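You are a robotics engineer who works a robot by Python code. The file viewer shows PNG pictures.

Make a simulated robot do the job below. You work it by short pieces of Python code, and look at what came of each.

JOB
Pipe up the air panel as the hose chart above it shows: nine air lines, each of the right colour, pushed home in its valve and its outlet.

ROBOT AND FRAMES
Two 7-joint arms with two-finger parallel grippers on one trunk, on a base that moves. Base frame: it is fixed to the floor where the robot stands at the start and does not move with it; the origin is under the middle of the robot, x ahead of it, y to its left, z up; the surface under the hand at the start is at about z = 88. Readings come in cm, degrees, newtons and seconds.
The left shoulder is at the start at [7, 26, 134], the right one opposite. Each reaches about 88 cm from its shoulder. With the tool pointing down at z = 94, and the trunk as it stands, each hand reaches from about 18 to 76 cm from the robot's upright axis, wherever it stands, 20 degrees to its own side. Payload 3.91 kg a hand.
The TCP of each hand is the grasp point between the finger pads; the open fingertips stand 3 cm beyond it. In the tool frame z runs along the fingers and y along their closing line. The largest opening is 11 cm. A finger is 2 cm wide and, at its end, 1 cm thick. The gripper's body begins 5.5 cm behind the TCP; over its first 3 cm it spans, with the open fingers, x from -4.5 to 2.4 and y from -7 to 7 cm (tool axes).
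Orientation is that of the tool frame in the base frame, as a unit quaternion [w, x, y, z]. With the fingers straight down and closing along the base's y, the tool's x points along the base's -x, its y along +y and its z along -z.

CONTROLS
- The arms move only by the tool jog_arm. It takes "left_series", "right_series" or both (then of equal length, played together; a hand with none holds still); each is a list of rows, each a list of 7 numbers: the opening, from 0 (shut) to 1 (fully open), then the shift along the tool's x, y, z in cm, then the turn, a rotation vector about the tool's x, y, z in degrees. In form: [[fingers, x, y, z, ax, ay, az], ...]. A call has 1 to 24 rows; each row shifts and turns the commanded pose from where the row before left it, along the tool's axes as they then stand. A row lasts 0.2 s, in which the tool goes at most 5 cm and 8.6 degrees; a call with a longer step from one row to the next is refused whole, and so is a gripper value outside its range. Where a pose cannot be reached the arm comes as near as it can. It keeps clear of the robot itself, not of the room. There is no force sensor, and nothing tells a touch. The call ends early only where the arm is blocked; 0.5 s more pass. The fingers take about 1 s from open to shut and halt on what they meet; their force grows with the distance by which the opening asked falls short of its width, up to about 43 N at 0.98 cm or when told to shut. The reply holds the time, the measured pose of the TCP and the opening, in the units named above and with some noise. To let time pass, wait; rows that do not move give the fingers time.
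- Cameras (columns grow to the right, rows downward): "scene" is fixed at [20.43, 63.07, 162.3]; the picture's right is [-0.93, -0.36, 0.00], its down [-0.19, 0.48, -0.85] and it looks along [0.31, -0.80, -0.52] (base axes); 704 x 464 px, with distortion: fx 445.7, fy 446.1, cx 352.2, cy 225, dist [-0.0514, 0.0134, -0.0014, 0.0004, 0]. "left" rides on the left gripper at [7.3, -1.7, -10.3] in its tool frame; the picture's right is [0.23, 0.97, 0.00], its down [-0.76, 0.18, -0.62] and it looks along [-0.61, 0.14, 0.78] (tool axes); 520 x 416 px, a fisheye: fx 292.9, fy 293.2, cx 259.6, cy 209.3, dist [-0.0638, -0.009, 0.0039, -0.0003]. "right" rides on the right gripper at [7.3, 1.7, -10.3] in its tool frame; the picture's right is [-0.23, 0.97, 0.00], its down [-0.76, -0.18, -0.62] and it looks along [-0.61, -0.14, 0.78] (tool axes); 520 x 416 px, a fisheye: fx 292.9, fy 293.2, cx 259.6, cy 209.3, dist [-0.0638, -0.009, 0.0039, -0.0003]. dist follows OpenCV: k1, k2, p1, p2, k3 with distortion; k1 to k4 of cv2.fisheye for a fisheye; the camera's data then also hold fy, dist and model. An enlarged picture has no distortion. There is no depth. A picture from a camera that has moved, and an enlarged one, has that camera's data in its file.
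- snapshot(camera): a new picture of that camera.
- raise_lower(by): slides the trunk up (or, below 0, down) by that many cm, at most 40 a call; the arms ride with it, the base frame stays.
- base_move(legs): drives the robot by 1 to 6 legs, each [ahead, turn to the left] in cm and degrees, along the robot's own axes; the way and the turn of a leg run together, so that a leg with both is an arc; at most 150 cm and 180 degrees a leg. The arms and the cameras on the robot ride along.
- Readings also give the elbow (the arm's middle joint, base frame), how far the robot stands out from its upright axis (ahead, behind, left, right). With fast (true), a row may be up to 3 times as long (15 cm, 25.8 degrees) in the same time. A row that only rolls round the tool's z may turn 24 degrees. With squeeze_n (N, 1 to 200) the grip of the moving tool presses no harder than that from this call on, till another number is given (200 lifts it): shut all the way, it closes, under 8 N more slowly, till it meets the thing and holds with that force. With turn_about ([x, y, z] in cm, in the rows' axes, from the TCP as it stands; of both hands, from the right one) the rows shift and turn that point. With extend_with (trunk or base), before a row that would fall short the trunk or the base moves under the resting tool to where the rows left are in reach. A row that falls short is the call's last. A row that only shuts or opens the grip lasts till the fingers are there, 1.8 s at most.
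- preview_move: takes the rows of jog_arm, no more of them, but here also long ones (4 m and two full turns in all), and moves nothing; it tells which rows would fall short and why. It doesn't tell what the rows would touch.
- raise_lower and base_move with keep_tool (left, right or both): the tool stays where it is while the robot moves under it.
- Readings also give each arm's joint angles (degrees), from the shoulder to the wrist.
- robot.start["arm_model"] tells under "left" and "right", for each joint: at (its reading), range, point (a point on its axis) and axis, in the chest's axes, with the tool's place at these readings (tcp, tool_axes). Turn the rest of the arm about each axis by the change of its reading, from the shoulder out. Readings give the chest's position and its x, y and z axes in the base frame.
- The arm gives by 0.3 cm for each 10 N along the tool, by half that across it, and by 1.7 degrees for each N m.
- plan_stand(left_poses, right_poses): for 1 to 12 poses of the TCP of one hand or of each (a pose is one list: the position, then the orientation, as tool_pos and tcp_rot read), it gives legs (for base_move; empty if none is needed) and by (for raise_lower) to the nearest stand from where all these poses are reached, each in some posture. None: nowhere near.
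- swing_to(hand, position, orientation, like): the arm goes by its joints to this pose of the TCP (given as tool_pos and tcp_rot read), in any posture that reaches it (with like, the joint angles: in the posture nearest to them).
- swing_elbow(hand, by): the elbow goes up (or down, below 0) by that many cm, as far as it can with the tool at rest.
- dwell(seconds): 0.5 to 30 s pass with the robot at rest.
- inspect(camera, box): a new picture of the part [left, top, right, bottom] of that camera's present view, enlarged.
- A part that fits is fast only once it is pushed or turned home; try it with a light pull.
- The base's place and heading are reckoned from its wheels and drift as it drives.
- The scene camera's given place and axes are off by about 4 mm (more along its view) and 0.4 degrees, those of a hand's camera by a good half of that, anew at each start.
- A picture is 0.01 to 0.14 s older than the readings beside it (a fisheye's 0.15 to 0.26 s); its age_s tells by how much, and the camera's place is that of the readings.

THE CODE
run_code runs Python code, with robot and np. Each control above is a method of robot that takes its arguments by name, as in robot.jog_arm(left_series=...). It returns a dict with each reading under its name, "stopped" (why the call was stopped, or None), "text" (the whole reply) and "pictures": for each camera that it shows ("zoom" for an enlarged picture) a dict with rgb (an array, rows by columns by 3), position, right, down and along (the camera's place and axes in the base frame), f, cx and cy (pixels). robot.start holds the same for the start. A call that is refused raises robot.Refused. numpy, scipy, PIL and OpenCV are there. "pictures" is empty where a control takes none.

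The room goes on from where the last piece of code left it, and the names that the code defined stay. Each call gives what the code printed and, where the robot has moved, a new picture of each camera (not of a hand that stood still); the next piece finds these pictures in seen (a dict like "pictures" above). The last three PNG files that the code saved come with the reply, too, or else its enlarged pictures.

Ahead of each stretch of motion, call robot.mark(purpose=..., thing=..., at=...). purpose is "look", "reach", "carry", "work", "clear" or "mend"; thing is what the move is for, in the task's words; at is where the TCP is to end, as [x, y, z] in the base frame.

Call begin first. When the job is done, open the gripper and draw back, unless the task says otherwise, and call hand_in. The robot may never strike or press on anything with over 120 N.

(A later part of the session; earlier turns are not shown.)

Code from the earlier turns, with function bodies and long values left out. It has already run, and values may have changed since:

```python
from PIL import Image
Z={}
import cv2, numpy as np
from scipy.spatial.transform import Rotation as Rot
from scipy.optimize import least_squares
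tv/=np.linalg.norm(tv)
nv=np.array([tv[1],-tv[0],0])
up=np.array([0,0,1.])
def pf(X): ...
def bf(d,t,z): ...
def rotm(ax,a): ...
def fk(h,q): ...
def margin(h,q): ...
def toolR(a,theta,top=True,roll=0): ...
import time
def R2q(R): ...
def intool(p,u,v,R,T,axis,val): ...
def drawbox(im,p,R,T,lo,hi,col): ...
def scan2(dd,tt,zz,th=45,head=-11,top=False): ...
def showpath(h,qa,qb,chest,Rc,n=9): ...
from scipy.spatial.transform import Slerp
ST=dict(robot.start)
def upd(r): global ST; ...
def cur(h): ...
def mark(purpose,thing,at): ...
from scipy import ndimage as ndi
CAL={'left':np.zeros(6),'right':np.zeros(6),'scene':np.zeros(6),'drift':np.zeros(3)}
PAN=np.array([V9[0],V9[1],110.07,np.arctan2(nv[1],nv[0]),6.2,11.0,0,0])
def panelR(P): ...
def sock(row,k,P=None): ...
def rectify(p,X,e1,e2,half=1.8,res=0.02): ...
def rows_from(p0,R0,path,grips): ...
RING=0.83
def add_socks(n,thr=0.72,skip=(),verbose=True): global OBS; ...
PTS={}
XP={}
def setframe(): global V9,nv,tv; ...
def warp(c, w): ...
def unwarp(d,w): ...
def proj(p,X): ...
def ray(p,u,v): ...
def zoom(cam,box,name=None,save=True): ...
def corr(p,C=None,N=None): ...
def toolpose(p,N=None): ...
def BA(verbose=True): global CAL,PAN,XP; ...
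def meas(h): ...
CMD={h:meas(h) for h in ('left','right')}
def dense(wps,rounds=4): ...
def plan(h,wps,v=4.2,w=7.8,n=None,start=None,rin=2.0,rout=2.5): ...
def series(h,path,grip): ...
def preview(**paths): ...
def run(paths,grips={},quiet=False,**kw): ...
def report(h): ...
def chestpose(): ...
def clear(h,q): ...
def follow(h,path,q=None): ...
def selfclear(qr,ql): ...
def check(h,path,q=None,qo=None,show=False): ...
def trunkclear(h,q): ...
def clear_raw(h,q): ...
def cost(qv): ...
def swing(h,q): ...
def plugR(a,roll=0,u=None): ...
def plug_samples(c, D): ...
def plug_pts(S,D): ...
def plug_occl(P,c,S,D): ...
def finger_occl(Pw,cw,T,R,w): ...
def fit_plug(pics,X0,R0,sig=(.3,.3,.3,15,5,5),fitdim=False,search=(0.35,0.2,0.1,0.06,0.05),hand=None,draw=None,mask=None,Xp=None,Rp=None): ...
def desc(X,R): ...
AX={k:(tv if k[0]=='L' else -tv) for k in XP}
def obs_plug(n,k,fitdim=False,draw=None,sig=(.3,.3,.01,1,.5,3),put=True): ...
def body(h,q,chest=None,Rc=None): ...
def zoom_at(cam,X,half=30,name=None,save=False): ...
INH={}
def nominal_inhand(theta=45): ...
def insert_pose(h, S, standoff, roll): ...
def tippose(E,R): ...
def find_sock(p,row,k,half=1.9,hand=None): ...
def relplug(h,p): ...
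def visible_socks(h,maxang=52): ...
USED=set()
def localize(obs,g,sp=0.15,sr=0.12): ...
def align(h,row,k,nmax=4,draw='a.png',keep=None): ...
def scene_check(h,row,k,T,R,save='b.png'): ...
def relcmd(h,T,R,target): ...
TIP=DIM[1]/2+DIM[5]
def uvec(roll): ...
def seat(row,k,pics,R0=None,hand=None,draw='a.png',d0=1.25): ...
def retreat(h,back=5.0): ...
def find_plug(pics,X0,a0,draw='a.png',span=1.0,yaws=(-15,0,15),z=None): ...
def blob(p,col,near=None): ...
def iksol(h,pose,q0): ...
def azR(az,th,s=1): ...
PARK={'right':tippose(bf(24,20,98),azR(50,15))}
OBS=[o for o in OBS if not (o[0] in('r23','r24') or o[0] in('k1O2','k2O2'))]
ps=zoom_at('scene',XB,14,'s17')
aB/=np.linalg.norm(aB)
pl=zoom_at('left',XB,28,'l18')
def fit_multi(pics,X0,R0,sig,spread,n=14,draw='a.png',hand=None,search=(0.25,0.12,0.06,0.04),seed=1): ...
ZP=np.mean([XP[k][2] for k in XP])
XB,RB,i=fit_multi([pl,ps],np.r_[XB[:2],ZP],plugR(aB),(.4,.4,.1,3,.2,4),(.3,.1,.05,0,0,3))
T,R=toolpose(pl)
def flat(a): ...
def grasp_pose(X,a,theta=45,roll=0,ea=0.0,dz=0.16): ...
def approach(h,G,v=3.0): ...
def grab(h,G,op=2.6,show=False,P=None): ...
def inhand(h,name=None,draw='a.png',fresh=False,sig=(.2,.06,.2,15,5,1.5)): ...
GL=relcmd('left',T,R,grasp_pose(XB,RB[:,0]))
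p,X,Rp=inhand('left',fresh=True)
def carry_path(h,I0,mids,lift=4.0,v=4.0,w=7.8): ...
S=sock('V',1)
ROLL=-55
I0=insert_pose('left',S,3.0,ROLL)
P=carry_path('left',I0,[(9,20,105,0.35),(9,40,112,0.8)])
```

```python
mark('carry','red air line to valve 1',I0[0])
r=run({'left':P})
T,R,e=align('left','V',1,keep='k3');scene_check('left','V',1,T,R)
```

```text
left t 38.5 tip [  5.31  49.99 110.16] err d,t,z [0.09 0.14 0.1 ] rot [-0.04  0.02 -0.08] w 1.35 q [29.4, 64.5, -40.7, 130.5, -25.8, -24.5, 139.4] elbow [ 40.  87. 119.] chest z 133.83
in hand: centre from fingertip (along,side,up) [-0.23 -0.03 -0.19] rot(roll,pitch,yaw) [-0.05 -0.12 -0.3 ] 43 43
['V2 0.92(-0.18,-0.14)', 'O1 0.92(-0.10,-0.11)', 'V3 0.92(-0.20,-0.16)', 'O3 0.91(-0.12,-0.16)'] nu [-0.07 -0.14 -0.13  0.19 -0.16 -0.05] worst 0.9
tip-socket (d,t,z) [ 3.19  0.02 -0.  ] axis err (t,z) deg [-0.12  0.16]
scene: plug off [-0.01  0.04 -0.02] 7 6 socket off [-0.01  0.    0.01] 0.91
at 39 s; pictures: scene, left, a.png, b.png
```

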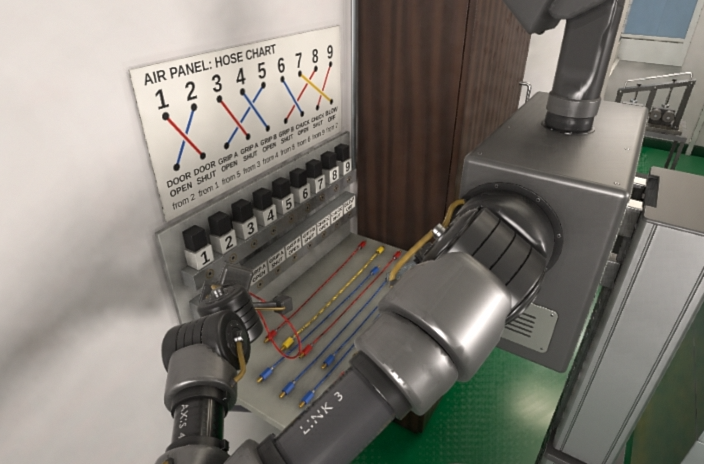

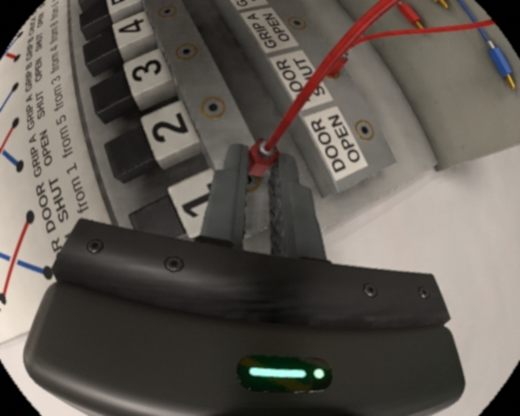

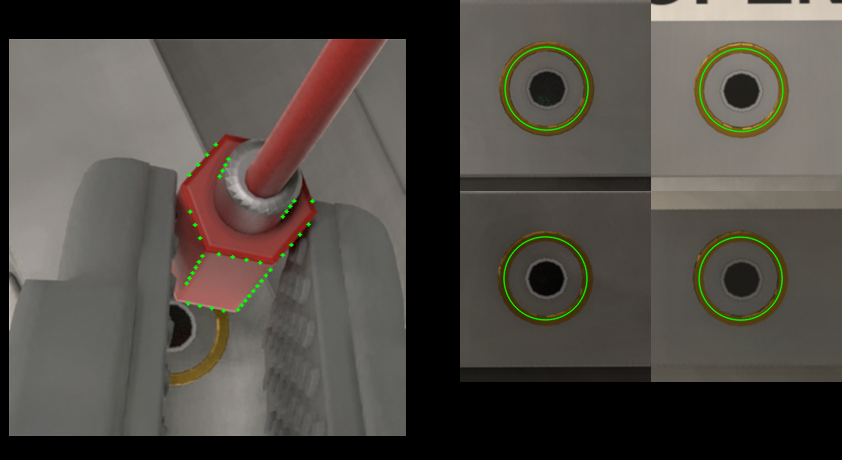

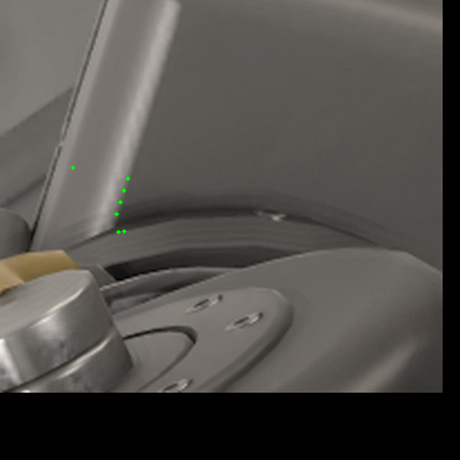

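```python
def ring_partial(p,row,k,half=1.6):
    q=corr(p);X=sock(row,k);R=panelR(PAN);e1,e2=-R[:,1],-R[:,2]
    im,g=rectify(q,X,e1,e2,half,0.01);f=cv2.GaussianBlur(im.astype(np.float32),(0,0),1.0)
    br=np.clip((np.minimum(f[...,0],f[...,1]*1.15)-f[...,2])/(f.sum(2)/3+10),0,0.6);br[(f[...,0]>1.75*f[...,1])]=0
    c=np.zeros(2);n=0
    for sr in (0.4,0.25,0.2):
        an=np.radians(np.arange(0,360,4));rr=np.arange(RING-sr,RING+sr,0.01);d=np.c_[np.cos(an),np.sin(an)]
        xy=((c+d[:,None]*rr[None,:,None]+half)/0.01).astype(np.float32);pr=cv2.remap(br,xy[...,0],xy[...,1],cv2.INTER_LINEAR)
        pk=pr.max(1);pr2=np.clip(pr-0.5*pk[:,None],0,None);wd=(pr2>0).sum(1)*0.01;r=(pr2*rr).sum(1)/np.maximum(pr2.sum(1),1e-6)
        ok=(pk>0.3)&(wd>0.1)&(wd<0.27)&(pr2[:,0]==0)&(pr2[:,-1]==0)
        if ok.sum()<10:return None
        P=c+d[ok]*r[ok,None];s=least_squares(lambda x:np.r_[(np.linalg.norm(P-x[:2],axis=1)-x[2])/0.01,(x[2]-RINGP)/0.003],np.r_[c,RINGP],loss='cauchy');c=s.x[:2];n=int(ok.sum())
    rad=np.median(np.linalg.norm(P-c,axis=1))
    for a in P: cv2.circle(im,tuple(np.round((a+half)/0.01).astype(int)),1,(0,255,0),-1)
    return proj(q,X+c[0]*e1+c[1]*e2)[0],n,tuple(c),cv2.resize(im,(191,191),interpolation=cv2.INTER_AREA),rad
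RINGP=0.84
for n in ('k3V2','k3O1','k3V3','k1O1','k1V1'):
    f=ring_partial(Z[n],n[2],int(n[3]));f2=find_sock(Z[n],n[2],int(n[3]));print(n,f[1],np.round(f[2],3),np.round(f2[2],3),round(f[4],3))
BA(False);ZP=np.mean([XP[k][2] for k in XP]);print(PAN[:3],CAL['left'],CAL['right'],ZP)
def align(h,row,k,nmax=5,draw='a.png',keep=None,fresh=False):
    p,X,Rp=inhand(h,draw=None,fresh=fresh);g=p['g'];obs=[];txt=[];tiles=[]
    vs=[v for v in visible_socks(h) if v[:2] not in USED and v[:2]!=(row,k)]
    for r_,k_,L in vs[:8]:
        if len(obs)>=nmax-1:break
        z=zoom_at(h,sock(r_,k_),max(24,293*2.0/L),(f'{keep}{r_}{k_}' if keep else None));f=find_sock(z,r_,k_)
        if f and f[1]>0.8:
            obs.append((z,sock(r_,k_),f[0],0.02));txt.append(f'{r_}{k_} {f[1]:.2f}');tiles.append(f[3])
            if keep: OBS.append((f'{keep}{r_}{k_}',r_,k_,f[0]))
    localize(obs,g)
    z=zoom_at(h,sock(row,k),34);f=ring_partial(z,row,k)
    if f:
        txt.append(f'target n={f[1]} off({f[2][0]:+.2f},{f[2][1]:+.2f})');tiles.insert(0,f[3])
        obs.append((z,sock(row,k),f[0],0.012 if f[1]>18 else 0.04))
    x,worst=localize(obs,g);print(txt,'nu',x,'worst',round(worst,1))
    T,R=toolpose(p);xi,ri=INH[h];X=T+R@xi;a=R@ri[:,0]
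    e=pf(X+TIP*a)-pf(sock(row,k));print('tip-socket (d,t,z)',e,'axis err (t,z) deg',np.degrees([a@tv,a[2]]))
    if draw:
        _,_,i=fit_plug([p],X,R@ri,search=(0.04,),hand=(T,R,ST[h+'_width']+0.14),draw=True)
        im=np.zeros((460,460+191*2,3),np.uint8);im[:,:460]=i['im']
        for j,t in enumerate(tiles[:4]): im[191*(j//2):191*(j//2)+191,460+191*(j%2):460+191*(j%2)+191]=t
        Image.fromarray(im).save(draw)
    return T,R,e
T,R,e=align('left','V',1)
```

```text
k3V2 90 [-0.01 -0.01] [-0.01 -0.01] 0.845
k3O1 90 [0.01 0.  ] [0.01 0.  ] 0.846
k3V3 90 [-0.01 -0.01] [-0.01 -0.01] 0.846
k1O1 90 [-0.02  0.  ] [-0.02  0.  ] 0.845
k1V1 90 [ 0.04 -0.  ] [ 0.04 -0.  ] 0.843
[ 60.57 -39.51 110.07] [ 0.1   0.05 -0.38  0.12 -0.24  0.05  0.03  0.02  0.   -0.02] [-0.18  0.03 -0.12 -0.17 -0.31  0.35  0.28  0.29  0.23  0.04] 88.66477844868149
in hand: centre from fingertip (along,side,up) [-0.26 -0.02 -0.21] rot(roll,pitch,yaw) [-0.05 -0.12 -0.36] 45 45
['V2 0.92', 'O1 0.91', 'V3 0.91', 'O3 0.91', 'target n=28 off(-0.01,-0.00)'] nu [-0.04 -0.12 -0.1   0.11 -0.08 -0.05] worst 0.8
tip-socket (d,t,z) [ 3.2   0.02 -0.01] axis err (t,z) deg [-0.13  0.15]
at 39 s; pictures: a.png
```

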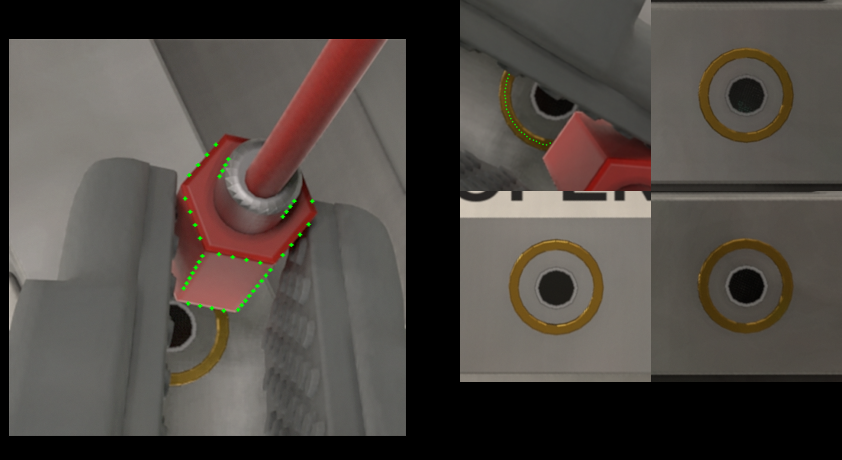

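```python
RINGP=0.845
def where(h,row,k):
    # place of the held plug's tip against the socket, from the neighbouring sockets and the in-hand pose as last measured
    obs=[];g=None
    for r_,k_,L in [v for v in visible_socks(h) if v[:2] not in USED and v[:2]!=(row,k)][:8]:
        if len(obs)>=4:break
        z=zoom_at(h,sock(r_,k_),max(24,293*2.0/L));f=find_sock(z,r_,k_)
        if f and f[1]>0.8: obs.append((z,sock(r_,k_),f[0],0.02))
    z=zoom(h,[222,120,306,204] if h=='right' else [214,120,298,204]);g=z['g'];localize(obs,g)
    f=ring_partial(z,row,k)
    if f and f[1]>14 and np.hypot(*f[2])<0.3: obs.append((z,sock(row,k),f[0],0.02));localize(obs,g)
    T,R=toolpose(z);x,r=INH[h];e=pf(T+R@(x+TIP*r[:,0]))-pf(sock(row,k))
    print('  tip-socket if no slip',e,'from',len(obs),'sockets');return T,R,e,z
def enter(h,row,k,T,R,roll,depth=0.5):
    S=sock(row,k);A=relcmd(h,T,R,insert_pose(h,S,0.7,roll));B=relcmd(h,T,R,insert_pose(h,S,-depth,roll))
    P=plan(h,[A],v=1.6,rout=1.0)+[((A[0]+B[0])/2,B[1]),B]
    run({h:P});return where(h,row,k)
def home(h,row,k,roll,e,over=0.7,pull=0.2):
    T0,R0=CMD[h];u=uvec(roll);rest=1.25+e[0]
    H=T0+nv*rest
    P=[(T0+nv*(rest+over)*s-0.2*u*s,R0) for s in (0.3,0.6,0.85,1,1)]+[(H+nv*0.2-0.05*u,R0),(H-nv*pull+0.05*u,R0)]
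    run({h:P});return where(h,row,k)
mark('work','red air line into valve 1',relcmd('left',T,R,insert_pose('left',S,-1.25,ROLL))[0])
T,R,e,z=enter('left','V',1,T,R,ROLL)
Image.fromarray(z['rgb']).save('a.png')
if e[0]<-0.3:
    T,R,e,z=home('left','V',1,ROLL,e)
    Image.fromarray(z['rgb']).save('b.png')
```

```text
left t 40.0 tip [  1.64  49.85 110.14] err d,t,z [0.1  0.04 0.08] rot [-0.21  0.03 -0.19] w 1.35 q [34.5, 60.5, -42.3, 123.8, -29.1, -22.3, 139.6] elbow [ 37.  85. 118.] chest z 134.24
  tip-socket if no slip [-0.33 -0.02 -0.02] from 4 sockets
left t 41.9 tip [  0.88  49.9  110.07] err d,t,z [ 0.05  0.05 -0.03] rot [0.05 0.05 0.01] w 1.35 q [34.9, 59.8, -42.1, 122.2, -29.2, -21.3, 138.7] elbow [ 37.  85. 118.] chest z 134.23
  tip-socket if no slip [-1.25 -0.03 -0.02] from 4 sockets
at 42 s; pictures: scene, left, a.png, b.png
```

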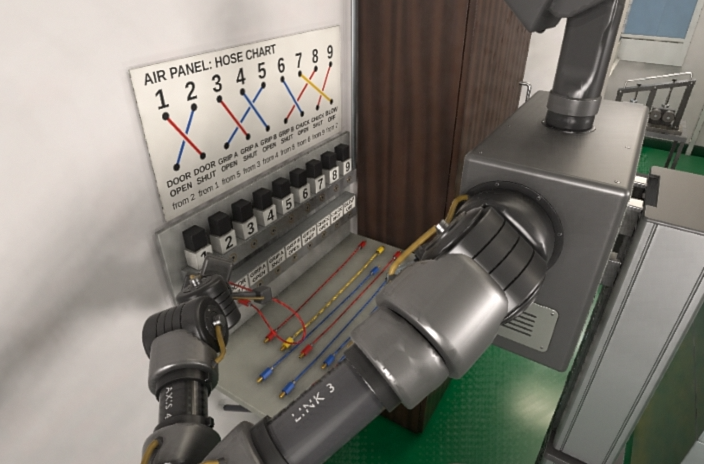

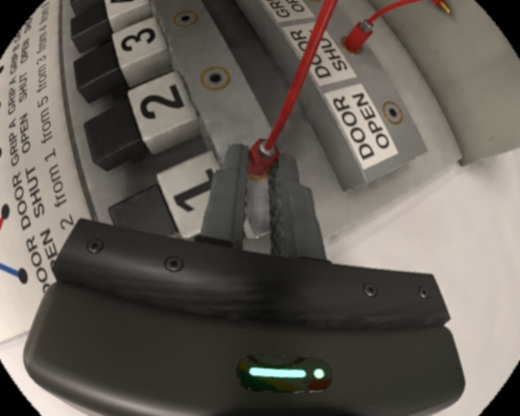

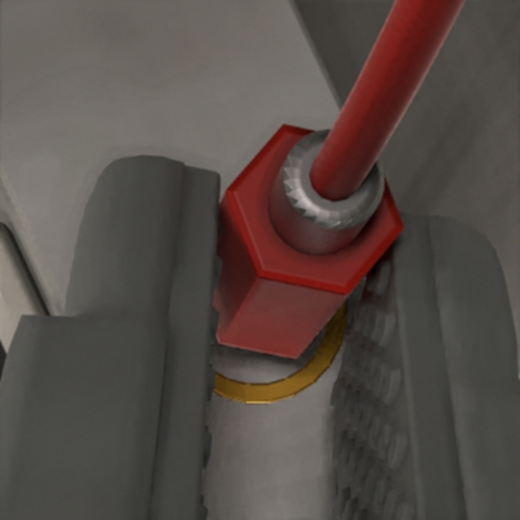

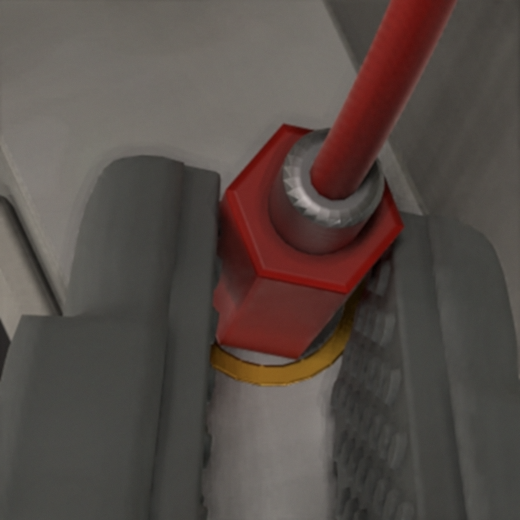

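```python
T0,R0=CMD['left']
run({'left':[(T0-0.25*nv+0.06*uvec(ROLL),R0)]});T,R,e,z=where('left','V',1)
zoom('scene',[190,240,350,390],'a')
p=robot.snapshot(camera='right')['pictures']['right'];zoom('right',[160,30,340,210],'b')
```

```text
left t 42.4 tip [  0.89  49.83 110.08] err d,t,z [-0.18 -0.07 -0.06] rot [-0.06 -0.12 -0.11] w 1.35 q [34.7, 59.9, -42.0, 122.5, -29.1, -21.6, 138.8] elbow [ 37.  85. 118.] chest z 134.09
  tip-socket if no slip [-1.25 -0.03 -0.01] from 4 sockets
at 42 s; pictures: scene, a.png, b.png
```

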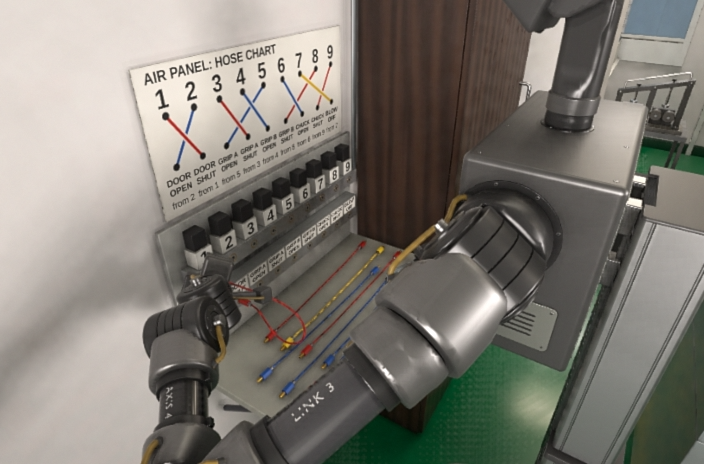

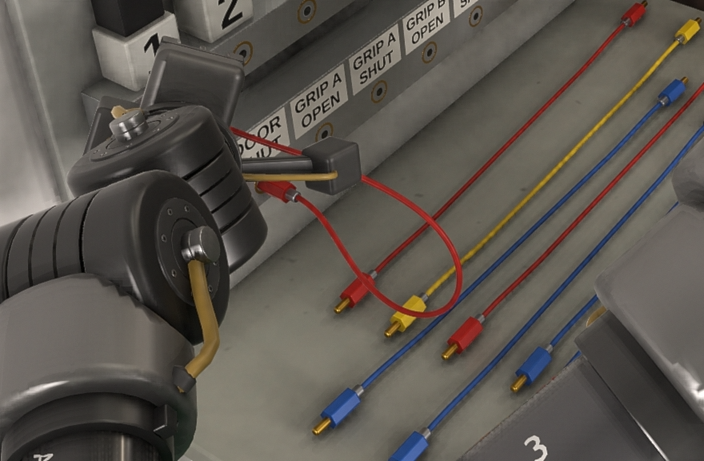

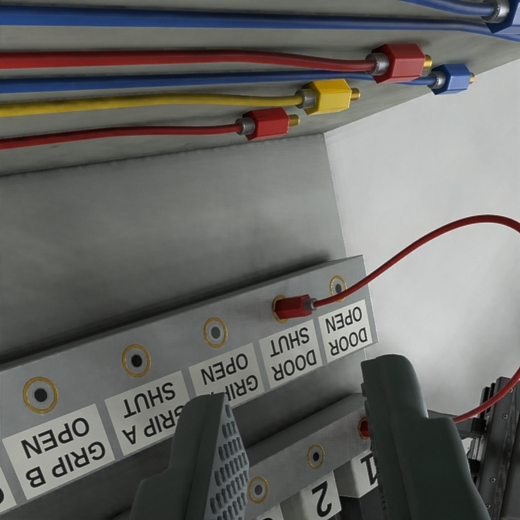

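```python
USED.add(('V',1))
pa=Z['a'];pb=zoom('right',[230,60,420,220],'b')
def cmask(p,col):
    f=p['rgb'].astype(float)+1;r,g,b=f[...,0],f[...,1],f[...,2]
    return {'red':(r>1.7*g)&(r>1.7*b)&(r>45),'blue':(b>1.45*r)&(b>1.2*g)&(b>45),'yellow':(r>1.8*b)&(g>1.5*b)&(g>0.72*r)&(r>90)}[col]
from scipy.special import comb
def bez(C,n=40):
    s=np.linspace(0,1,n)[:,None];m=len(C)-1
    return sum(comb(m,i)*s**i*(1-s)**(m-i)*C[i] for i in range(m+1))
ptsA=np.array([(240,133),(275,148),(380,188),(420,212),(447,243),(460,278),(452,303),(422,314),(388,303),(358,273),(330,230),(310,204)])
m=cmask(pb,'red');yy,xx=np.nonzero(m)
A0=sock('V',1)-3.2*nv;B0=sock('O',2)-3.2*nv
DT=ndi.distance_transform_edt(~m)
def curve(x): return bez([A0,A0-nv*x[0],bf(*x[1:4]),bf(*x[4:7]),B0-nv*x[7],B0],120)
def res(x):
    C=curve(x);ua=proj(corr(pa),C);d=np.linalg.norm(ptsA[:,None]-ua[None],axis=2).min(1)
    ub=proj(corr(pb),C[20:100:3]);db=ndi.map_coordinates(DT,ub[:,::-1].T,order=1,mode='nearest')
    return np.r_[d,db*0.5]
best=None
for dd in (22,27,32):
    for zz in (84,90):
        s=least_squares(res,[8,dd,48,104,dd,45,zz,7],loss='soft_l1',f_scale=3)
        if best is None or s.cost<best.cost:best=s
C=curve(best.x);print(best.cost,best.x,'length',np.linalg.norm(np.diff(C,axis=0),axis=1).sum());print(np.array([pf(c) for c in C[::8]]).round(1))
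LOOPX=best.x
im=pb['rgb'].copy()
for u in proj(corr(pb),C[::3]):cv2.circle(im,tuple(np.round(u).astype(int)),2,(0,255,0),-1)
Image.fromarray(im).save('b.png')
```

```text
24.2786768344461 [  9.7   26.58  32.15 102.67  19.33  55.29  87.27   6.51] length 38.600117660237565
[[  3.2  49.7 110. ]
 [  6.6  49.  109.6]
 [  9.9  47.7 108.7]
 [ 12.9  46.3 107.2]
 [ 15.3  45.2 105.3]
 [ 17.1  44.5 103.2]
 [ 18.   44.4 101.2]
 [ 18.2  44.6  99.3]
 [ 17.7  45.   97.7]
 [ 16.5  45.5  96.7]
 [ 14.7  45.8  96.2]
 [ 12.6  45.7  96.3]
 [ 10.2  45.3  96.9]
 [  7.7  44.5  97.8]
 [  5.2  43.8  98.7]]
at 42 s; pictures: b.png
```

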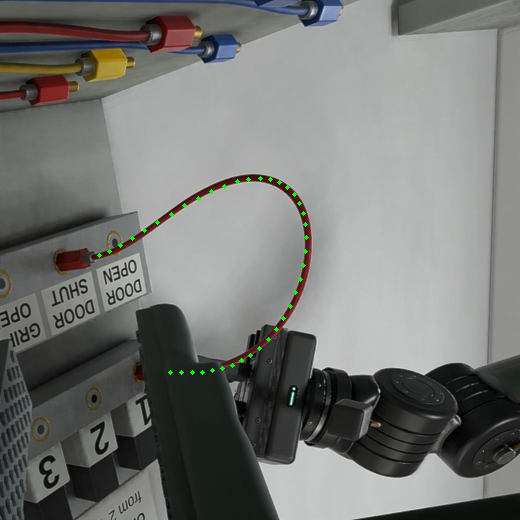

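```python
HOSES={'V1':C[::2]}
def loop_model(kv,ko):
    A=sock('V',kv)-3.2*nv;B=sock('O',ko)-3.2*nv;tA,tB=pf(A)[1],pf(B)[1]
    return bez([A,A-nv*9.5,bf(25,0.6*tA+0.4*tB,103),bf(20,0.4*tA+0.6*tB,87.5),B-nv*6.5,B],60)
def sdbox(P,lo,hi):
    lo=np.array(lo);hi=np.array(hi);d=np.maximum(lo-P,P-hi);return np.linalg.norm(np.maximum(d,0),axis=1)+np.minimum(d.max(1),0)
def hoseclear(h,q,w=2.6,skip=()):
    chest,Rc=chestpose();x,R,_,_=fk(h,q);T=Rc@x+chest;R=Rc@R;B=body(h,q);best=(99,'','')
    for name,Cw in HOSES.items():
        if name in skip:continue
        P=(Cw-T)@R
        ds={'finger':sdbox(P,(-1,-w/2-1.3,-5.5),(1,w/2+1.3,3)),'hand':sdbox(P,(-2.4,-5.2,-10.3),(2.4,5.2,-5.5)),'box':sdbox(P,(-4.5,-2.5,-9.5),(0,2.5,-5.8)),'cam':sdbox(P,(6.5,-2.9 if h=='left' else 0.1,-13),(9.6,-0.1 if h=='left' else 2.9,-9.8)),'stalk':sdbox(P,(2,-1.5,-13.2),(8,1.5,-11.5))}
        for n,c,r in B:
            if n in('fore','wrist','elbow','upper'): ds[n]=np.minimum(ds.get(n,99),np.linalg.norm(Cw-c,axis=1)-r)
        for n,d in ds.items():
            if d.min()-0.2<best[0]:best=(round(float(d.min()-0.2),1),n,name+'@d%.0f'%pf(Cw[d.argmin()])[0])
    return best
def check2(paths,show=False,skip=()):
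    n=max(len(p) for p in paths.values());Q={}
    for h in('left','right'):
        q0=np.array(ST[h+'_joint angles'])
        F=follow(h,paths[h]) if h in paths else [(q0,0)]
        Q[h]=F+[F[-1]]*(n-len(F))
    sc=[selfclear(Q['right'][i][0],Q['left'][i][0]) for i in range(n)];ok=min(sc)>1
    for h in paths:
        F=Q[h][:len(paths[h])];cl=[clear_raw(h,q) for q,e in F];hc=[hoseclear(h,q,skip=skip) for q,e in F]
        s=dict(cab=min(c['cabinet'] for c in cl),panel=min(min(c['panel'],c['wall']) for c in cl),shelf=min(c['shelf'] for c in cl),trunk=min(trunkclear(h,q) for q,e in F),margin=min(margin(h,q) for q,e in F),err=max(e for q,e in F))
        print(h,len(F),'rows',{k:round(float(v),1) for k,v in s.items()},'hose',min(hc),'row',int(np.argmin([x[0] for x in hc]))+1,'end q',F[-1][0].round(0),'elbow',pf(body(h,F[-1][0])[5][1]).round(0))
        if show: print('   ',[x[:2] for x in hc])
        ok&=s['cab']>2.5 and s['panel']>0.2 and s['shelf']>0.5 and s['err']<0.1
    pv=preview(**{h:list(p)+[p[-1]]*(n-len(p)) for h,p in paths.items()})
    print('arm to arm',round(min(sc),1),'|',pv);return ok and pv.startswith('every row')
PARK['left']=tippose(bf(27,52,104),azR(45,20,-1))
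PL=[CMD['left']]+plan('left',[retreat('left',8),PARK['left']],v=4.5,w=8)
aL6=rotm(up,np.radians(-1.7))@tv
G=grasp_pose(XP['L6'],aL6,dz=0.08)
preR=(G[0]-9*G[1][:,2]+0.3*up-1.5*nv,G[1])
PR=plan('right',[tippose(bf(19,32,98),Slerp([0,1],Rot.from_matrix([CMD['right'][1],G[1]]))(0.6).as_matrix()),preR],v=4.5,w=8,n=len(PL))
check2({'left':PL,'right':PR+plan('right',[G],start=preR)},True)
```

```text
left 13 rows {'cab': 61.4, 'panel': 5.9, 'shelf': 16.9, 'trunk': 11.2, 'margin': 0.0, 'err': 0.2} hose (0.5, 'finger', 'V1@d3') row 1 end q [-53.  72.  -8. 144.  11.  -6.  34.] elbow [ 59.  89. 124.]
    [(0.5, 'finger'), (0.6, 'finger'), (3.2, 'finger'), (4.8, 'finger'), (5.5, 'finger'), (6.2, 'finger'), (6.9, 'finger'), (7.8, 'finger'), (8.7, 'finger'), (9.6, 'finger'), (10.7, 'finger'), (11.4, 'finger'), (11.8, 'finger')]
right 17 rows {'cab': -7.3, 'panel': 5.8, 'shelf': 3.3, 'trunk': 2.9, 'margin': 10.6, 'err': 0.0} hose (-0.5, 'box', 'V1@d10') row 17 end q [ 53.  -5. -80.  67. -43. -14.  48.] elbow [ 21.   7. 112.]
    [(22.7, 'finger'), (21.0, 'finger'), (19.0, 'finger'), (17.1, 'finger'), (15.1, 'finger'), (13.0, 'finger'), (10.9, 'finger'), (8.7, 'finger'), (6.6, 'finger'), (4.7, 'finger'), (3.0, 'finger'), (1.9, 'finger'), (1.4, 'finger'), (1.1, 'finger'), (1.2, 'finger'), (0.2, 'hand'), (-0.5, 'box')]
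arm to arm 22.8 | every row is in reach
at 42 s; pictures: scene
```

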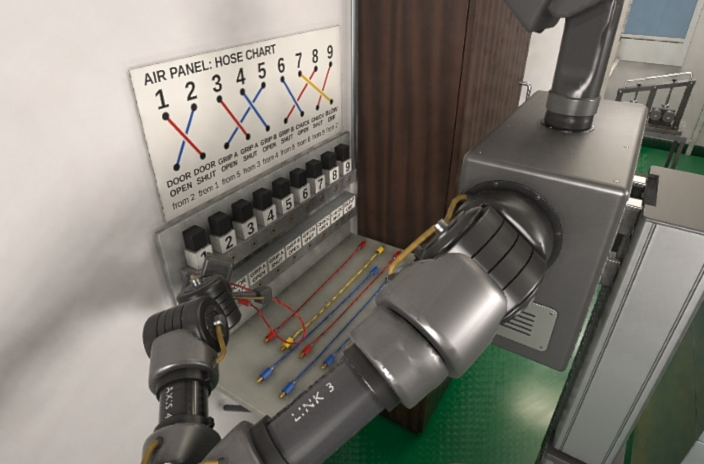

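```python
def pathcost(h,P,q0=None,qo=None,skip=(),hose_need=1.5,hw=0.3,step=1,tail=0):
    F=follow(h,P[::-1][::step][::-1],q0);c=0
    for j,(q,e) in enumerate(F):
        k=clear_raw(h,q);last=j>=len(F)-tail
        c+=max(0,4.5-k['cabinet'])**2*2+max(0,2.0-min(k['panel'],k['wall']))**2+max(0,3-k['shelf'])**2+max(0,3-trunkclear(h,q))**2*0.3+max(0,9-margin(h,q))**2*0.05+e*20
        if HOSES and not last: c+=hw*max(0,hose_need-hoseclear(h,q,skip=skip)[0])**2
        if qo is not None: c+=max(0,5-(selfclear(q,qo) if h=='right' else selfclear(qo,q)))**2*0.5
    return c
def search(h,head,tail,nmid=1,qo=None,skip=(),iters=70,init=None,v=4.4,w=8,hw=0.3,seed=0,start=None,q0=None):
    g=np.random.default_rng(seed);st=start or CMD[h];a=head[-1] if head else st;b=tail[0]
    SL=Slerp([0,1],Rot.from_matrix([a[1],b[1]]));fr=np.arange(1,nmid+1)/(nmid+1)
    def mk(x):
        mids=[(a[0]+(b[0]-a[0])*f+np.c_[-nv,tv,up]@xx[:3],Rot.from_rotvec(np.radians(xx[3:])).as_matrix()@SL(f).as_matrix()) for f,xx in zip(fr,x)]
        return list(head)+mids+list(tail)
    def cost(x):
        W=mk(x);P=plan(h,W,v=v*1.5,w=w*1.5,start=st,rin=1,rout=1)
        X=dense([st]+W);Rs=Rot.from_quat(X[:,3:]);L=np.linalg.norm(np.diff(X[:,:3],axis=0),axis=1).sum()/v+np.degrees((Rs[:-1].inv()*Rs[1:]).magnitude()).sum()/w
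        return pathcost(h,P,q0=q0,qo=qo,skip=skip,hw=hw)+0.35*L
    x=np.zeros((nmid,6)) if init is None else np.array(init,float).reshape(nmid,6);c=cost(x);sg=1.0
    for i in range(iters):
        y=x+g.normal(size=x.shape)*[4,4,4,9,9,9]*sg*(g.random(x.shape)<0.6);cy=cost(y)
        if cy<c:x,c=y,cy;sg=min(1.3,sg*1.25)
        else:sg=max(0.25,sg*0.94)
    print('search',round(c,1),x.round(0).tolist());return mk(x)
t0=time.time()
WR=search('right',[],[preR],init=[8,6,-2,0,0,0]);print(time.time()-t0)
for E,az,th in [((25,56,100),45,10),((24,58,103),55,10),((23,60,106),55,10),((25,44,99),50,15)]:
    P=plan('left',[retreat('left',8),tippose(bf(*E),azR(az,th,-1))],v=4.5,w=8);print(E,len(P),round(pathcost('left',P),1),follow('left',P)[-1][0].round(0))
```

```text
search 8.9 [[11.0, 17.0, -13.0, -12.0, 17.0, 10.0]]
5.834471940994263
(25, 56, 100) 12 0.3 [-21.  78. -53. 127.  35.  16.  36.]
(24, 58, 103) 12 0.2 [-14.  87. -54. 124.  29.  26.  44.]
(23, 60, 106) 12 0.2 [-12.  93. -56. 125.  33.  28.  50.]
(25, 44, 99) 12 2.9 [-14.  62. -48. 135.  13.  -7.  26.]
at 42 s; pictures: none, as the robot has not moved
```

```python
_pc=pathcost
def pathcost(h,P,**kw):
    c=_pc(h,P,**kw)
    Es=np.array([pf(p+3*R[:,2]) for p,R in P]);zmin=min(94.0,Es[-1,2]-0.2);dmin=min(5.0,Es[-1,0]-0.2)
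    return c+3*(np.maximum(0,zmin-Es[1:,2])**2).sum()+3*(np.maximum(0,dmin-Es[2:,0])**2).sum()
def tips(P,st=2): return [pf(p+3*R[:,2]).round(0).astype(int).tolist() for p,R in P[::st]]
WR=search('right',[],[preR],init=[9,12,-2,-8,10,5],iters=120)
PARK['left']=tippose(bf(24,57,102),azR(55,10,-1))
PL=[CMD['left']]+plan('left',[retreat('left',8),PARK['left']],v=4.5,w=8)
PR=plan('right',WR,v=4.5,w=8,n=len(PL));print(tips(PR))
check2({'left':PL,'right':PR+plan('right',[G],start=preR)},True)
```

```text
search 9.7 [[6.0, 23.0, -4.0, -2.0, -4.0, 16.0]]
[[24, 22, 98], [24, 29, 97], [24, 37, 96], [24, 44, 94], [22, 50, 94], [16, 46, 95], [13, 43, 95]]
left 13 rows {'cab': 61.4, 'panel': 5.9, 'shelf': 14.4, 'trunk': 18.9, 'margin': 10.7, 'err': 0.0} hose (0.5, 'finger', 'V1@d3') row 1 end q [-14.  84. -53. 124.  27.  25.  43.] elbow [ 50.  91. 128.]
    [(0.5, 'finger'), (0.6, 'finger'), (3.5, 'finger'), (5.1, 'finger'), (6.0, 'finger'), (6.9, 'finger'), (8.0, 'finger'), (9.1, 'finger'), (10.2, 'finger'), (11.3, 'finger'), (12.4, 'finger'), (13.2, 'finger'), (13.5, 'finger')]
right 17 rows {'cab': 4.1, 'panel': 5.5, 'shelf': 3.3, 'trunk': 1.0, 'margin': 11.2, 'err': 0.0} hose (-0.9, 'finger', 'V1@d17') row 10 end q [ 48.  -6. -69.  65. -49. -19.  40.] elbow [ 23.   8. 110.]
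    [(22.1, 'finger'), (19.1, 'finger'), (16.0, 'finger'), (12.8, 'finger'), (9.4, 'finger'), (6.3, 'finger'), (4.5, 'finger'), (3.7, 'hand'), (0.1, 'hand'), (-0.9, 'finger'), (-0.2, 'finger'), (0.8, 'finger'), (1.4, 'finger'), (1.1, 'finger'), (1.2, 'finger'), (0.2, 'hand'), (-0.5, 'box')]
arm to arm 16.0 | every row is in reach
at 42 s; pictures: scene
```

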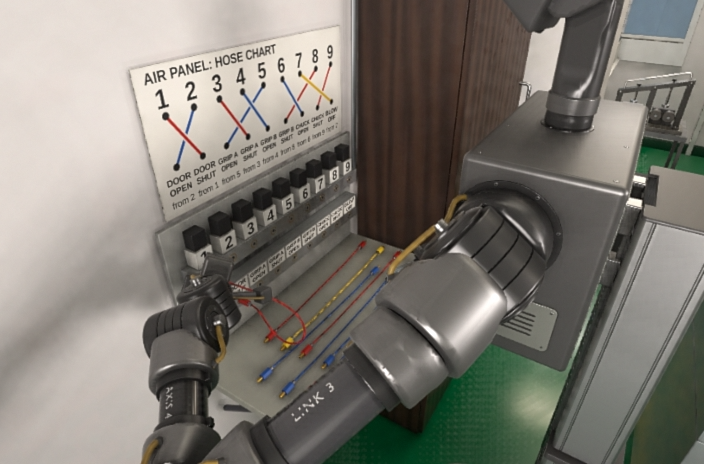

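```python
preR=(G[0]-10*G[1][:,2]-0.3*up-2.5*nv,G[1])
best=None
for seed,init in enumerate(([2,10,-2,0,0,0,2,10,-2,0,0,0],[0,12,0,0,0,-10,3,8,-2,0,0,-10])):
    W=search('right',[],[preR],nmid=2,init=init,iters=160,hw=1.5,seed=seed)
    P=plan('right',W,v=4.5,w=8,n=len(PL));print(tips(P));c=pathcost('right',P,hw=1.5)
    if best is None or c<best[0]:best=(c,P)
PR=best[1]
check2({'left':PL,'right':PR+plan('right',[G],start=preR)},True)
```

```text
search 4.8 [[-4.0, 2.0, -1.0, 2.0, -7.0, -7.0], [2.0, 7.0, -2.0, -10.0, -7.0, -15.0]]
[[23, 21, 98], [19, 26, 97], [17, 33, 96], [18, 39, 95], [17, 42, 95], [15, 43, 95], [14, 43, 96]]
search 4.7 [[-5.0, 7.0, -0.0, 5.0, -4.0, -9.0], [-2.0, 5.0, 2.0, -7.0, -8.0, -23.0]]
[[23, 21, 98], [19, 28, 98], [15, 35, 97], [14, 39, 98], [14, 41, 97], [14, 42, 96], [14, 43, 96]]
left 13 rows {'cab': 61.4, 'panel': 5.9, 'shelf': 14.4, 'trunk': 18.9, 'margin': 10.7, 'err': 0.0} hose (0.5, 'finger', 'V1@d3') row 1 end q [-14.  84. -53. 124.  27.  25.  43.] elbow [ 50.  91. 128.]
    [(0.5, 'finger'), (0.6, 'finger'), (3.5, 'finger'), (5.1, 'finger'), (6.0, 'finger'), (6.9, 'finger'), (8.0, 'finger'), (9.1, 'finger'), (10.2, 'finger'), (11.3, 'finger'), (12.4, 'finger'), (13.2, 'finger'), (13.5, 'finger')]
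right 18 rows {'cab': 4.9, 'panel': 5.4, 'shelf': 3.3, 'trunk': 2.7, 'margin': 11.6, 'err': 0.0} hose (-0.5, 'box', 'V1@d10') row 18 end q [ 41.  -9. -55.  64. -55. -28.  29.] elbow [ 26.   9. 107.]
    [(22.3, 'finger'), (19.4, 'finger'), (16.3, 'finger'), (13.2, 'finger'), (10.1, 'finger'), (7.2, 'finger'), (5.1, 'finger'), (3.6, 'finger'), (2.8, 'finger'), (2.3, 'finger'), (2.0, 'finger'), (1.9, 'finger'), (1.9, 'finger'), (1.5, 'finger'), (1.4, 'finger'), (1.0, 'hand'), (0.1, 'box'), (-0.5, 'box')]
arm to arm 22.0 | every row is in reach
at 42 s; pictures: scene
```

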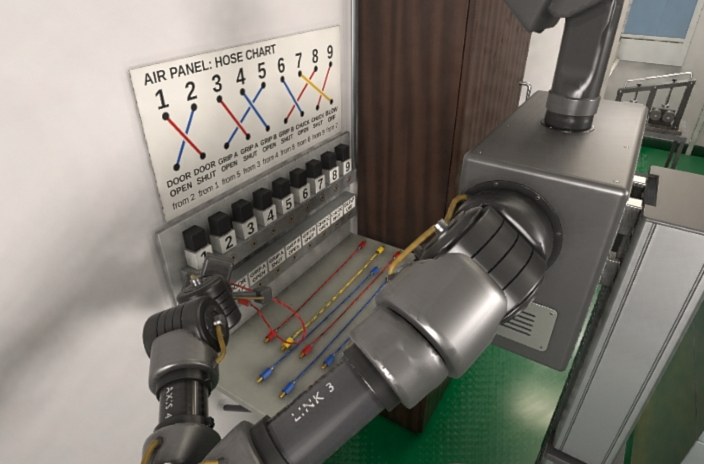

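```python
mark('clear','red air line in valve 1',PARK['left'][0])
r=run({'left':PL},{'left':2.6/11})
mark('reach','blue air line for valve 2 to DOOR OPEN, left plug',G[0])
r=run({'right':PR},{'right':2.6/11})
def look_socks(h,nmax=4):
    obs=[]
    for r_,k_,L in [v for v in visible_socks(h,58) if v[:2] not in USED][:8]:
        if len(obs)>=nmax:break
        z=zoom_at(h,sock(r_,k_),max(24,293*2.0/L));f=find_sock(z,r_,k_)
        if f and f[1]>0.8: obs.append((z,sock(r_,k_),f[0],0.025))
    return obs
def look_plug(h,X0,a0,refs=(),known=False,draw='a.png',spread=(.4,.2,.05,5,0,4),n=14):
    obs=look_socks(h);ns=len(obs)
    q=corr({**robot.snapshot(camera=h)['pictures'][h],'cam':h})
    for k in refs:
        d=XP[k]-q['position'];L=np.linalg.norm(d)
        if d@q['along']/L<0.75:continue
        z=zoom_at(h,XP[k],max(22,293*2.2/L));X,R,i=fit_multi([z],XP[k],plugR(AX[k]),(.4,.3,.3,1,.2,3),(.2,.1,.1,0,0,1),n=6,draw=None)
        if i['n']>40 and i['inl']>0.75*i['n'] and np.linalg.norm(X-XP[k])<0.8: obs.append((z,XP[k],proj(corr(z),X)[0],0.04))
    L=np.linalg.norm(X0-q['position']);z=zoom_at(h,X0,max(24,293*2.4/L));x,worst=localize(obs,z['g'])
    X,R,i=fit_multi([z],np.r_[X0[:2],ZP],plugR(flat(a0)),(.6,.5,.06,5,.25,8),spread,draw=draw,n=n)
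    if known and np.linalg.norm(X-X0)<0.9:
        obs.append((z,X0,proj(corr(z),X)[0],0.04));x,worst=localize(obs,z['g']);X=np.array(X0)
    T,Rt=toolpose(z)
    print('refs',ns,len(obs)-ns,'nu',x,'worst',round(worst,1),'| plug',desc(X,R),i['n'],i['inl'],'| tool-cmd',(T-CMD[h][0])@np.c_[-nv,tv,up])
    return X,R,T,Rt
X,Rp,T,R=look_plug('right',XP['L6'],aL6,refs=('L4','L2'),known=True)
_=seat('V',1,[zoom_at('scene',sock('V',1)-nv*1.5,12)],draw='b.png')
```

```text
left t 45.9 tip [ 24.15  57.1  102.08] err d,t,z [0.15 0.1  0.08] rot [ 0.08 -0.    0.17] w 2.65 q [-14.4, 84.5, -52.5, 123.6, 26.9, 24.7, 42.6] elbow [ 50.  91. 128.] chest z 134.11
right t 49.1 tip [13.97 42.71 95.58] err d,t,z [-0.03  0.11  0.09] rot [0.16 0.21 0.18] w 2.66 q [41.9, 1.4, -51.5, 90.1, -71.3, -31.5, 51.7] elbow [ 25.   2. 107.] chest z 133.91
refs 1 3 nu [-0.1   0.   -0.05 -0.02  0.01  0.02] worst 0.5 | plug [11.29 49.68 88.65] yaw(from +t toward the panel) 2.0 pitch -0.3 roll 0.6 77 63 | tool-cmd [0.04 0.13 0.  ]
V 1 gap of hex to face 0.008 off [-0.01  0.  ] 75 60 0.02
at 49 s; pictures: scene, right, left, a.png, b.png
```

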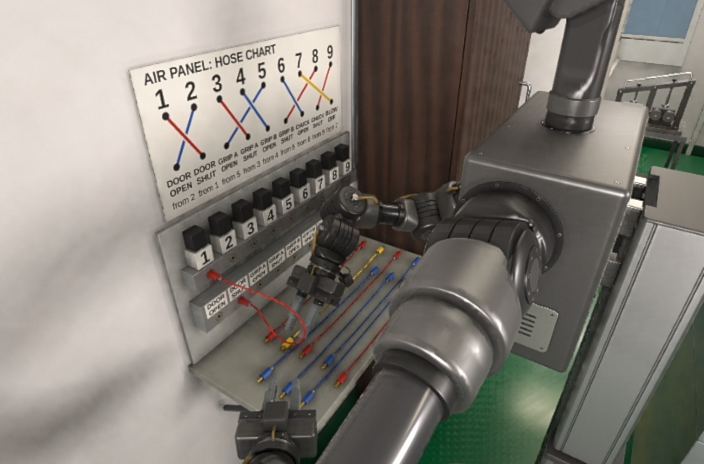

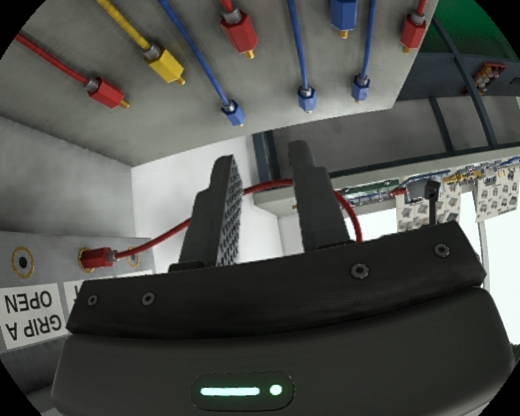

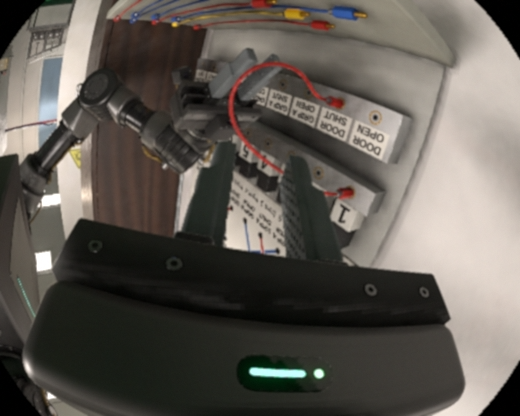

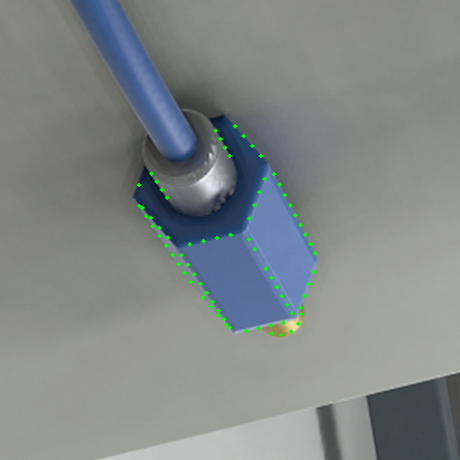

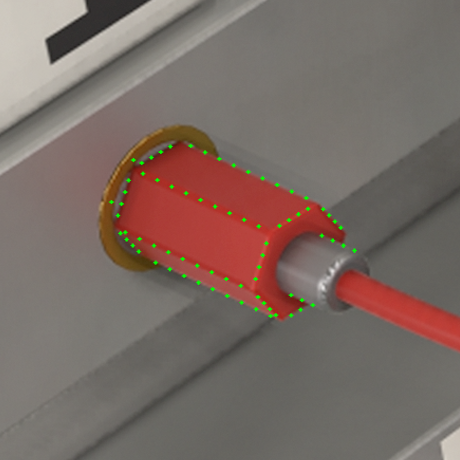

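```python
G=relcmd('right',T,R,grasp_pose(X,Rp[:,0],dz=0.09))
P=plan('right',[(G[0]-6*G[1][:,2]-0.2*up-0.3*nv,G[1]),(G[0]-1.2*G[1][:,2]+0.4*up,G[1]),G],v=3,rout=3.5)
if check2({'right':P},True):
    r=grab('right',G,2.6,P=P)
    p,X,Rp=inhand('right',fresh=True);print(desc(X,Rp))
    S=sock('V',2);ROLL=50;I0=insert_pose('right',S,3.0,ROLL)
    T0,R0=CMD['right'];E0=T0+3*R0[:,2]
    W=search('right',[tippose(E0-3*tv+2.5*up,R0),tippose(E0-11*tv+6.5*up-0.5*nv,R0)],[I0],init=[0,-4,0,0,0,0],iters=80,hw=1.0)
    P=plan('right',W,v=4,w=7.8);print(tips(P));check2({'right':P+[insert_pose('right',S,-1.8,ROLL)]},True)
```

```text
right 6 rows {'cab': 6.1, 'panel': 5.2, 'shelf': 3.3, 'trunk': 8.5, 'margin': 14.5, 'err': 0.0} hose (-0.4, 'box', 'V1@d10') row 6 end q [ 42.  -8. -57.  65. -55. -27.  31.] elbow [ 25.   9. 108.]
    [(1.6, 'finger'), (1.5, 'finger'), (1.3, 'finger'), (0.2, 'hand'), (-0.2, 'box'), (-0.4, 'box')]
arm to arm 23.8 | every row is in reach
min clear cab,panel,shelf,self,margin [ 6.1   5.2   3.3  23.79 14.55 -0.  ]
right t 51.3 tip [11.35 49.7  88.85] err d,t,z [0.08 0.12 0.07] rot [ 0.08  0.04 -0.23] w 1.36 q [42.2, -8.1, -57.1, 64.6, -54.3, -26.8, 31.2] elbow [ 25.   9. 108.] chest z 133.9
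in hand: centre from fingertip (along,side,up) [-0.14  0.02 -0.04] rot(roll,pitch,yaw) [ 0.18 -0.21  0.19] 43 40
[11.33 49.56 88.75] yaw(from +t toward the panel) 1.6 pitch 0.4 roll -0.1
search 6.6 [[-2.0, 4.0, 6.0, -4.0, -1.0, 16.0]]
[[11, 48, 90], [12, 42, 93], [10, 41, 100], [8, 43, 105], [7, 45, 108], [6, 45, 109], [6, 44, 109], [6, 44, 110], [5, 44, 110]]
right 19 rows {'cab': 4.0, 'panel': 4.0, 'shelf': 4.2, 'trunk': 2.9, 'margin': 10.6, 'err': 0.0} hose (0.5, 'hand', 'V1@d8') row 1 end q [ 34.  -7. -49. 102.  -8. -68.  89.] elbow [ 29.   8. 104.]
    [(0.5, 'hand'), (2.1, 'finger'), (3.2, 'finger'), (3.6, 'finger'), (3.4, 'finger'), (4.0, 'finger'), (2.8, 'finger'), (2.0, 'finger'), (1.8, 'finger'), (1.7, 'finger'), (1.8, 'finger'), (2.0, 'finger'), (2.2, 'finger'), (2.6, 'finger'), (2.9, 'finger'), (3.3, 'finger'), (3.6, 'finger'), (3.7, 'finger'), (4.6, 'finger')]
arm to arm 23.0 | every row is in reach
at 51 s; pictures: scene, right, a.png
```

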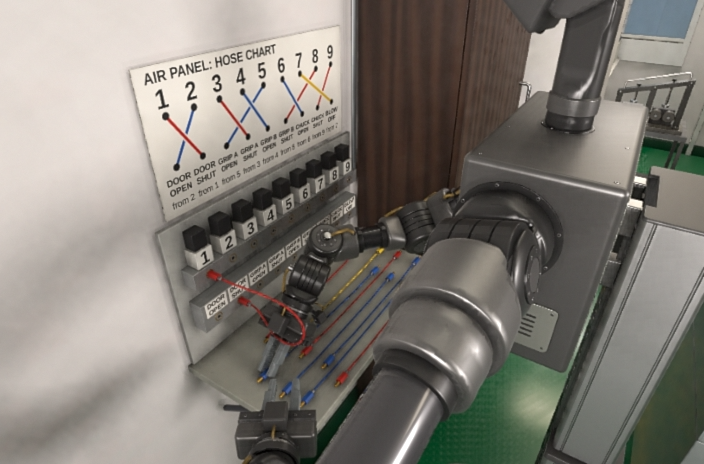

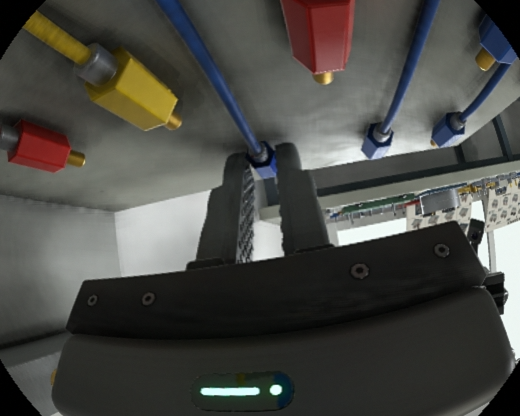

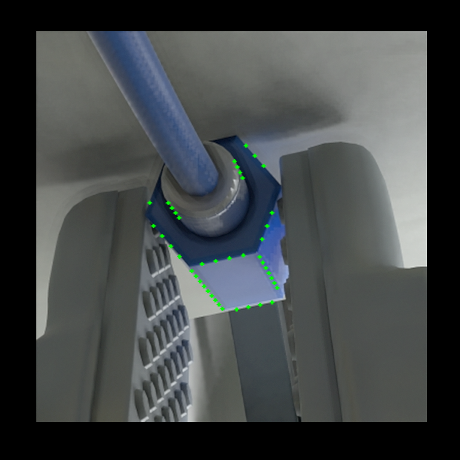

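```python
HELD={'left':False,'right':True}
_hc=hoseclear
def hoseclear(h,q,w=2.6,skip=()):
    b=_hc(h,q,1.4 if HELD[h] else w,skip)
    if HELD[h]:
        chest,Rc=chestpose();x,R,_,_=fk(h,q);T=Rc@x+chest;R=Rc@R;xi,ri=INH[h]
        Pp=np.array([T+R@(xi+s*ri[:,0]) for s in(-6,-4,-2,0,1.2,2.3)])
        for name,Cw in HOSES.items():
            if name in skip:continue
            d=np.linalg.norm(Cw[:,None]-Pp[None],axis=2).min()-0.8
            if d<b[0]:b=(round(float(d),1),'plug',name)
    return b
SL=Slerp([0,1],Rot.from_matrix([R0,I0[1]]));sl=lambda f:SL(f).as_matrix()
W=[tippose(E0-2.5*tv+2.3*up,sl(0.05)),tippose(bf(11,40,94.5),sl(0.4)),tippose(bf(8,40,105),sl(0.8)),I0]
P=plan('right',W,v=4,w=7.8);print(tips(P));ok=check2({'right':P+[insert_pose('right',S,-1.8,ROLL)]},True)
```

```text
[[11, 48, 90], [11, 45, 92], [11, 42, 94], [10, 40, 97], [9, 40, 100], [8, 40, 104], [6, 42, 108], [5, 43, 110]]
right 16 rows {'cab': 5.3, 'panel': 4.1, 'shelf': 4.1, 'trunk': -0.9, 'margin': 10.0, 'err': 0.0} hose (0.7, 'hand', 'V1@d8') row 1 end q [ 27. -13. -43. 102.   2. -68.  69.] elbow [ 33.  12. 103.]
    [(0.7, 'hand'), (1.8, 'finger'), (2.1, 'finger'), (2.3, 'finger'), (2.2, 'plug'), (2.0, 'plug'), (2.0, 'plug'), (2.4, 'plug'), (3.1, 'plug'), (4.3, 'plug'), (5.6, 'plug'), (5.0, 'plug'), (3.9, 'plug'), (3.3, 'plug'), (3.2, 'plug'), (4.5, 'plug')]
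arm to arm 23.0 | every row is in reach
at 51 s; pictures: scene
```

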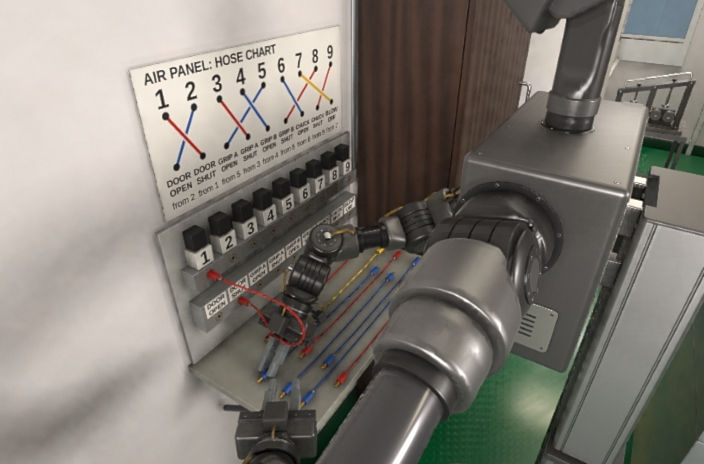

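```python
def trunkclear(h,q):
    chest,Rc=chestpose();m=1e9
    for n,c,r in body(h,q):
        if n=='upper':continue
        p=Rc.T@(c-chest)
        for lo,hi in (((-20,-15,-18),(14,15,12)),((-12,-13,12),(18,13,55)),((-25,-10,-130),(2,10,-18))):
            m=min(m,np.linalg.norm(np.maximum(np.maximum(np.array(lo)-p,p-np.array(hi)),0))-r)
    return m
mark('carry','blue air line to valve 2',I0[0])
r=run({'right':P})
T,R,e=align('right','V',2);scene_check('right','V',2,T,R)
```

```text
right t 54.8 tip [  5.36  43.45 109.75] err d,t,z [ 0.04  0.02 -0.23] rot [ 0.01  0.17 -0.07] w 1.36 q [28.8, -7.5, -56.5, 109.1, 14.8, -72.1, 70.5] elbow [ 32.   8. 102.] chest z 133.9
in hand: centre from fingertip (along,side,up) [-0.14  0.02 -0.04] rot(roll,pitch,yaw) [-0.12  0.28  0.27] 44 42
['O3 0.90', 'O1 0.90', 'O4 0.90', 'target n=29 off(+0.01,-0.03)'] nu [ 0.11  0.02 -0.   -0.1  -0.03  0.03] worst 0.6
tip-socket (d,t,z) [ 2.94  0.1  -0.25] axis err (t,z) deg [ 0.64 -0.28]
scene: plug off [-0.03  0.04 -0.  ] 48 45 socket off [-0.01  0.    0.01] 0.91
at 55 s; pictures: scene, right, a.png, b.png
```

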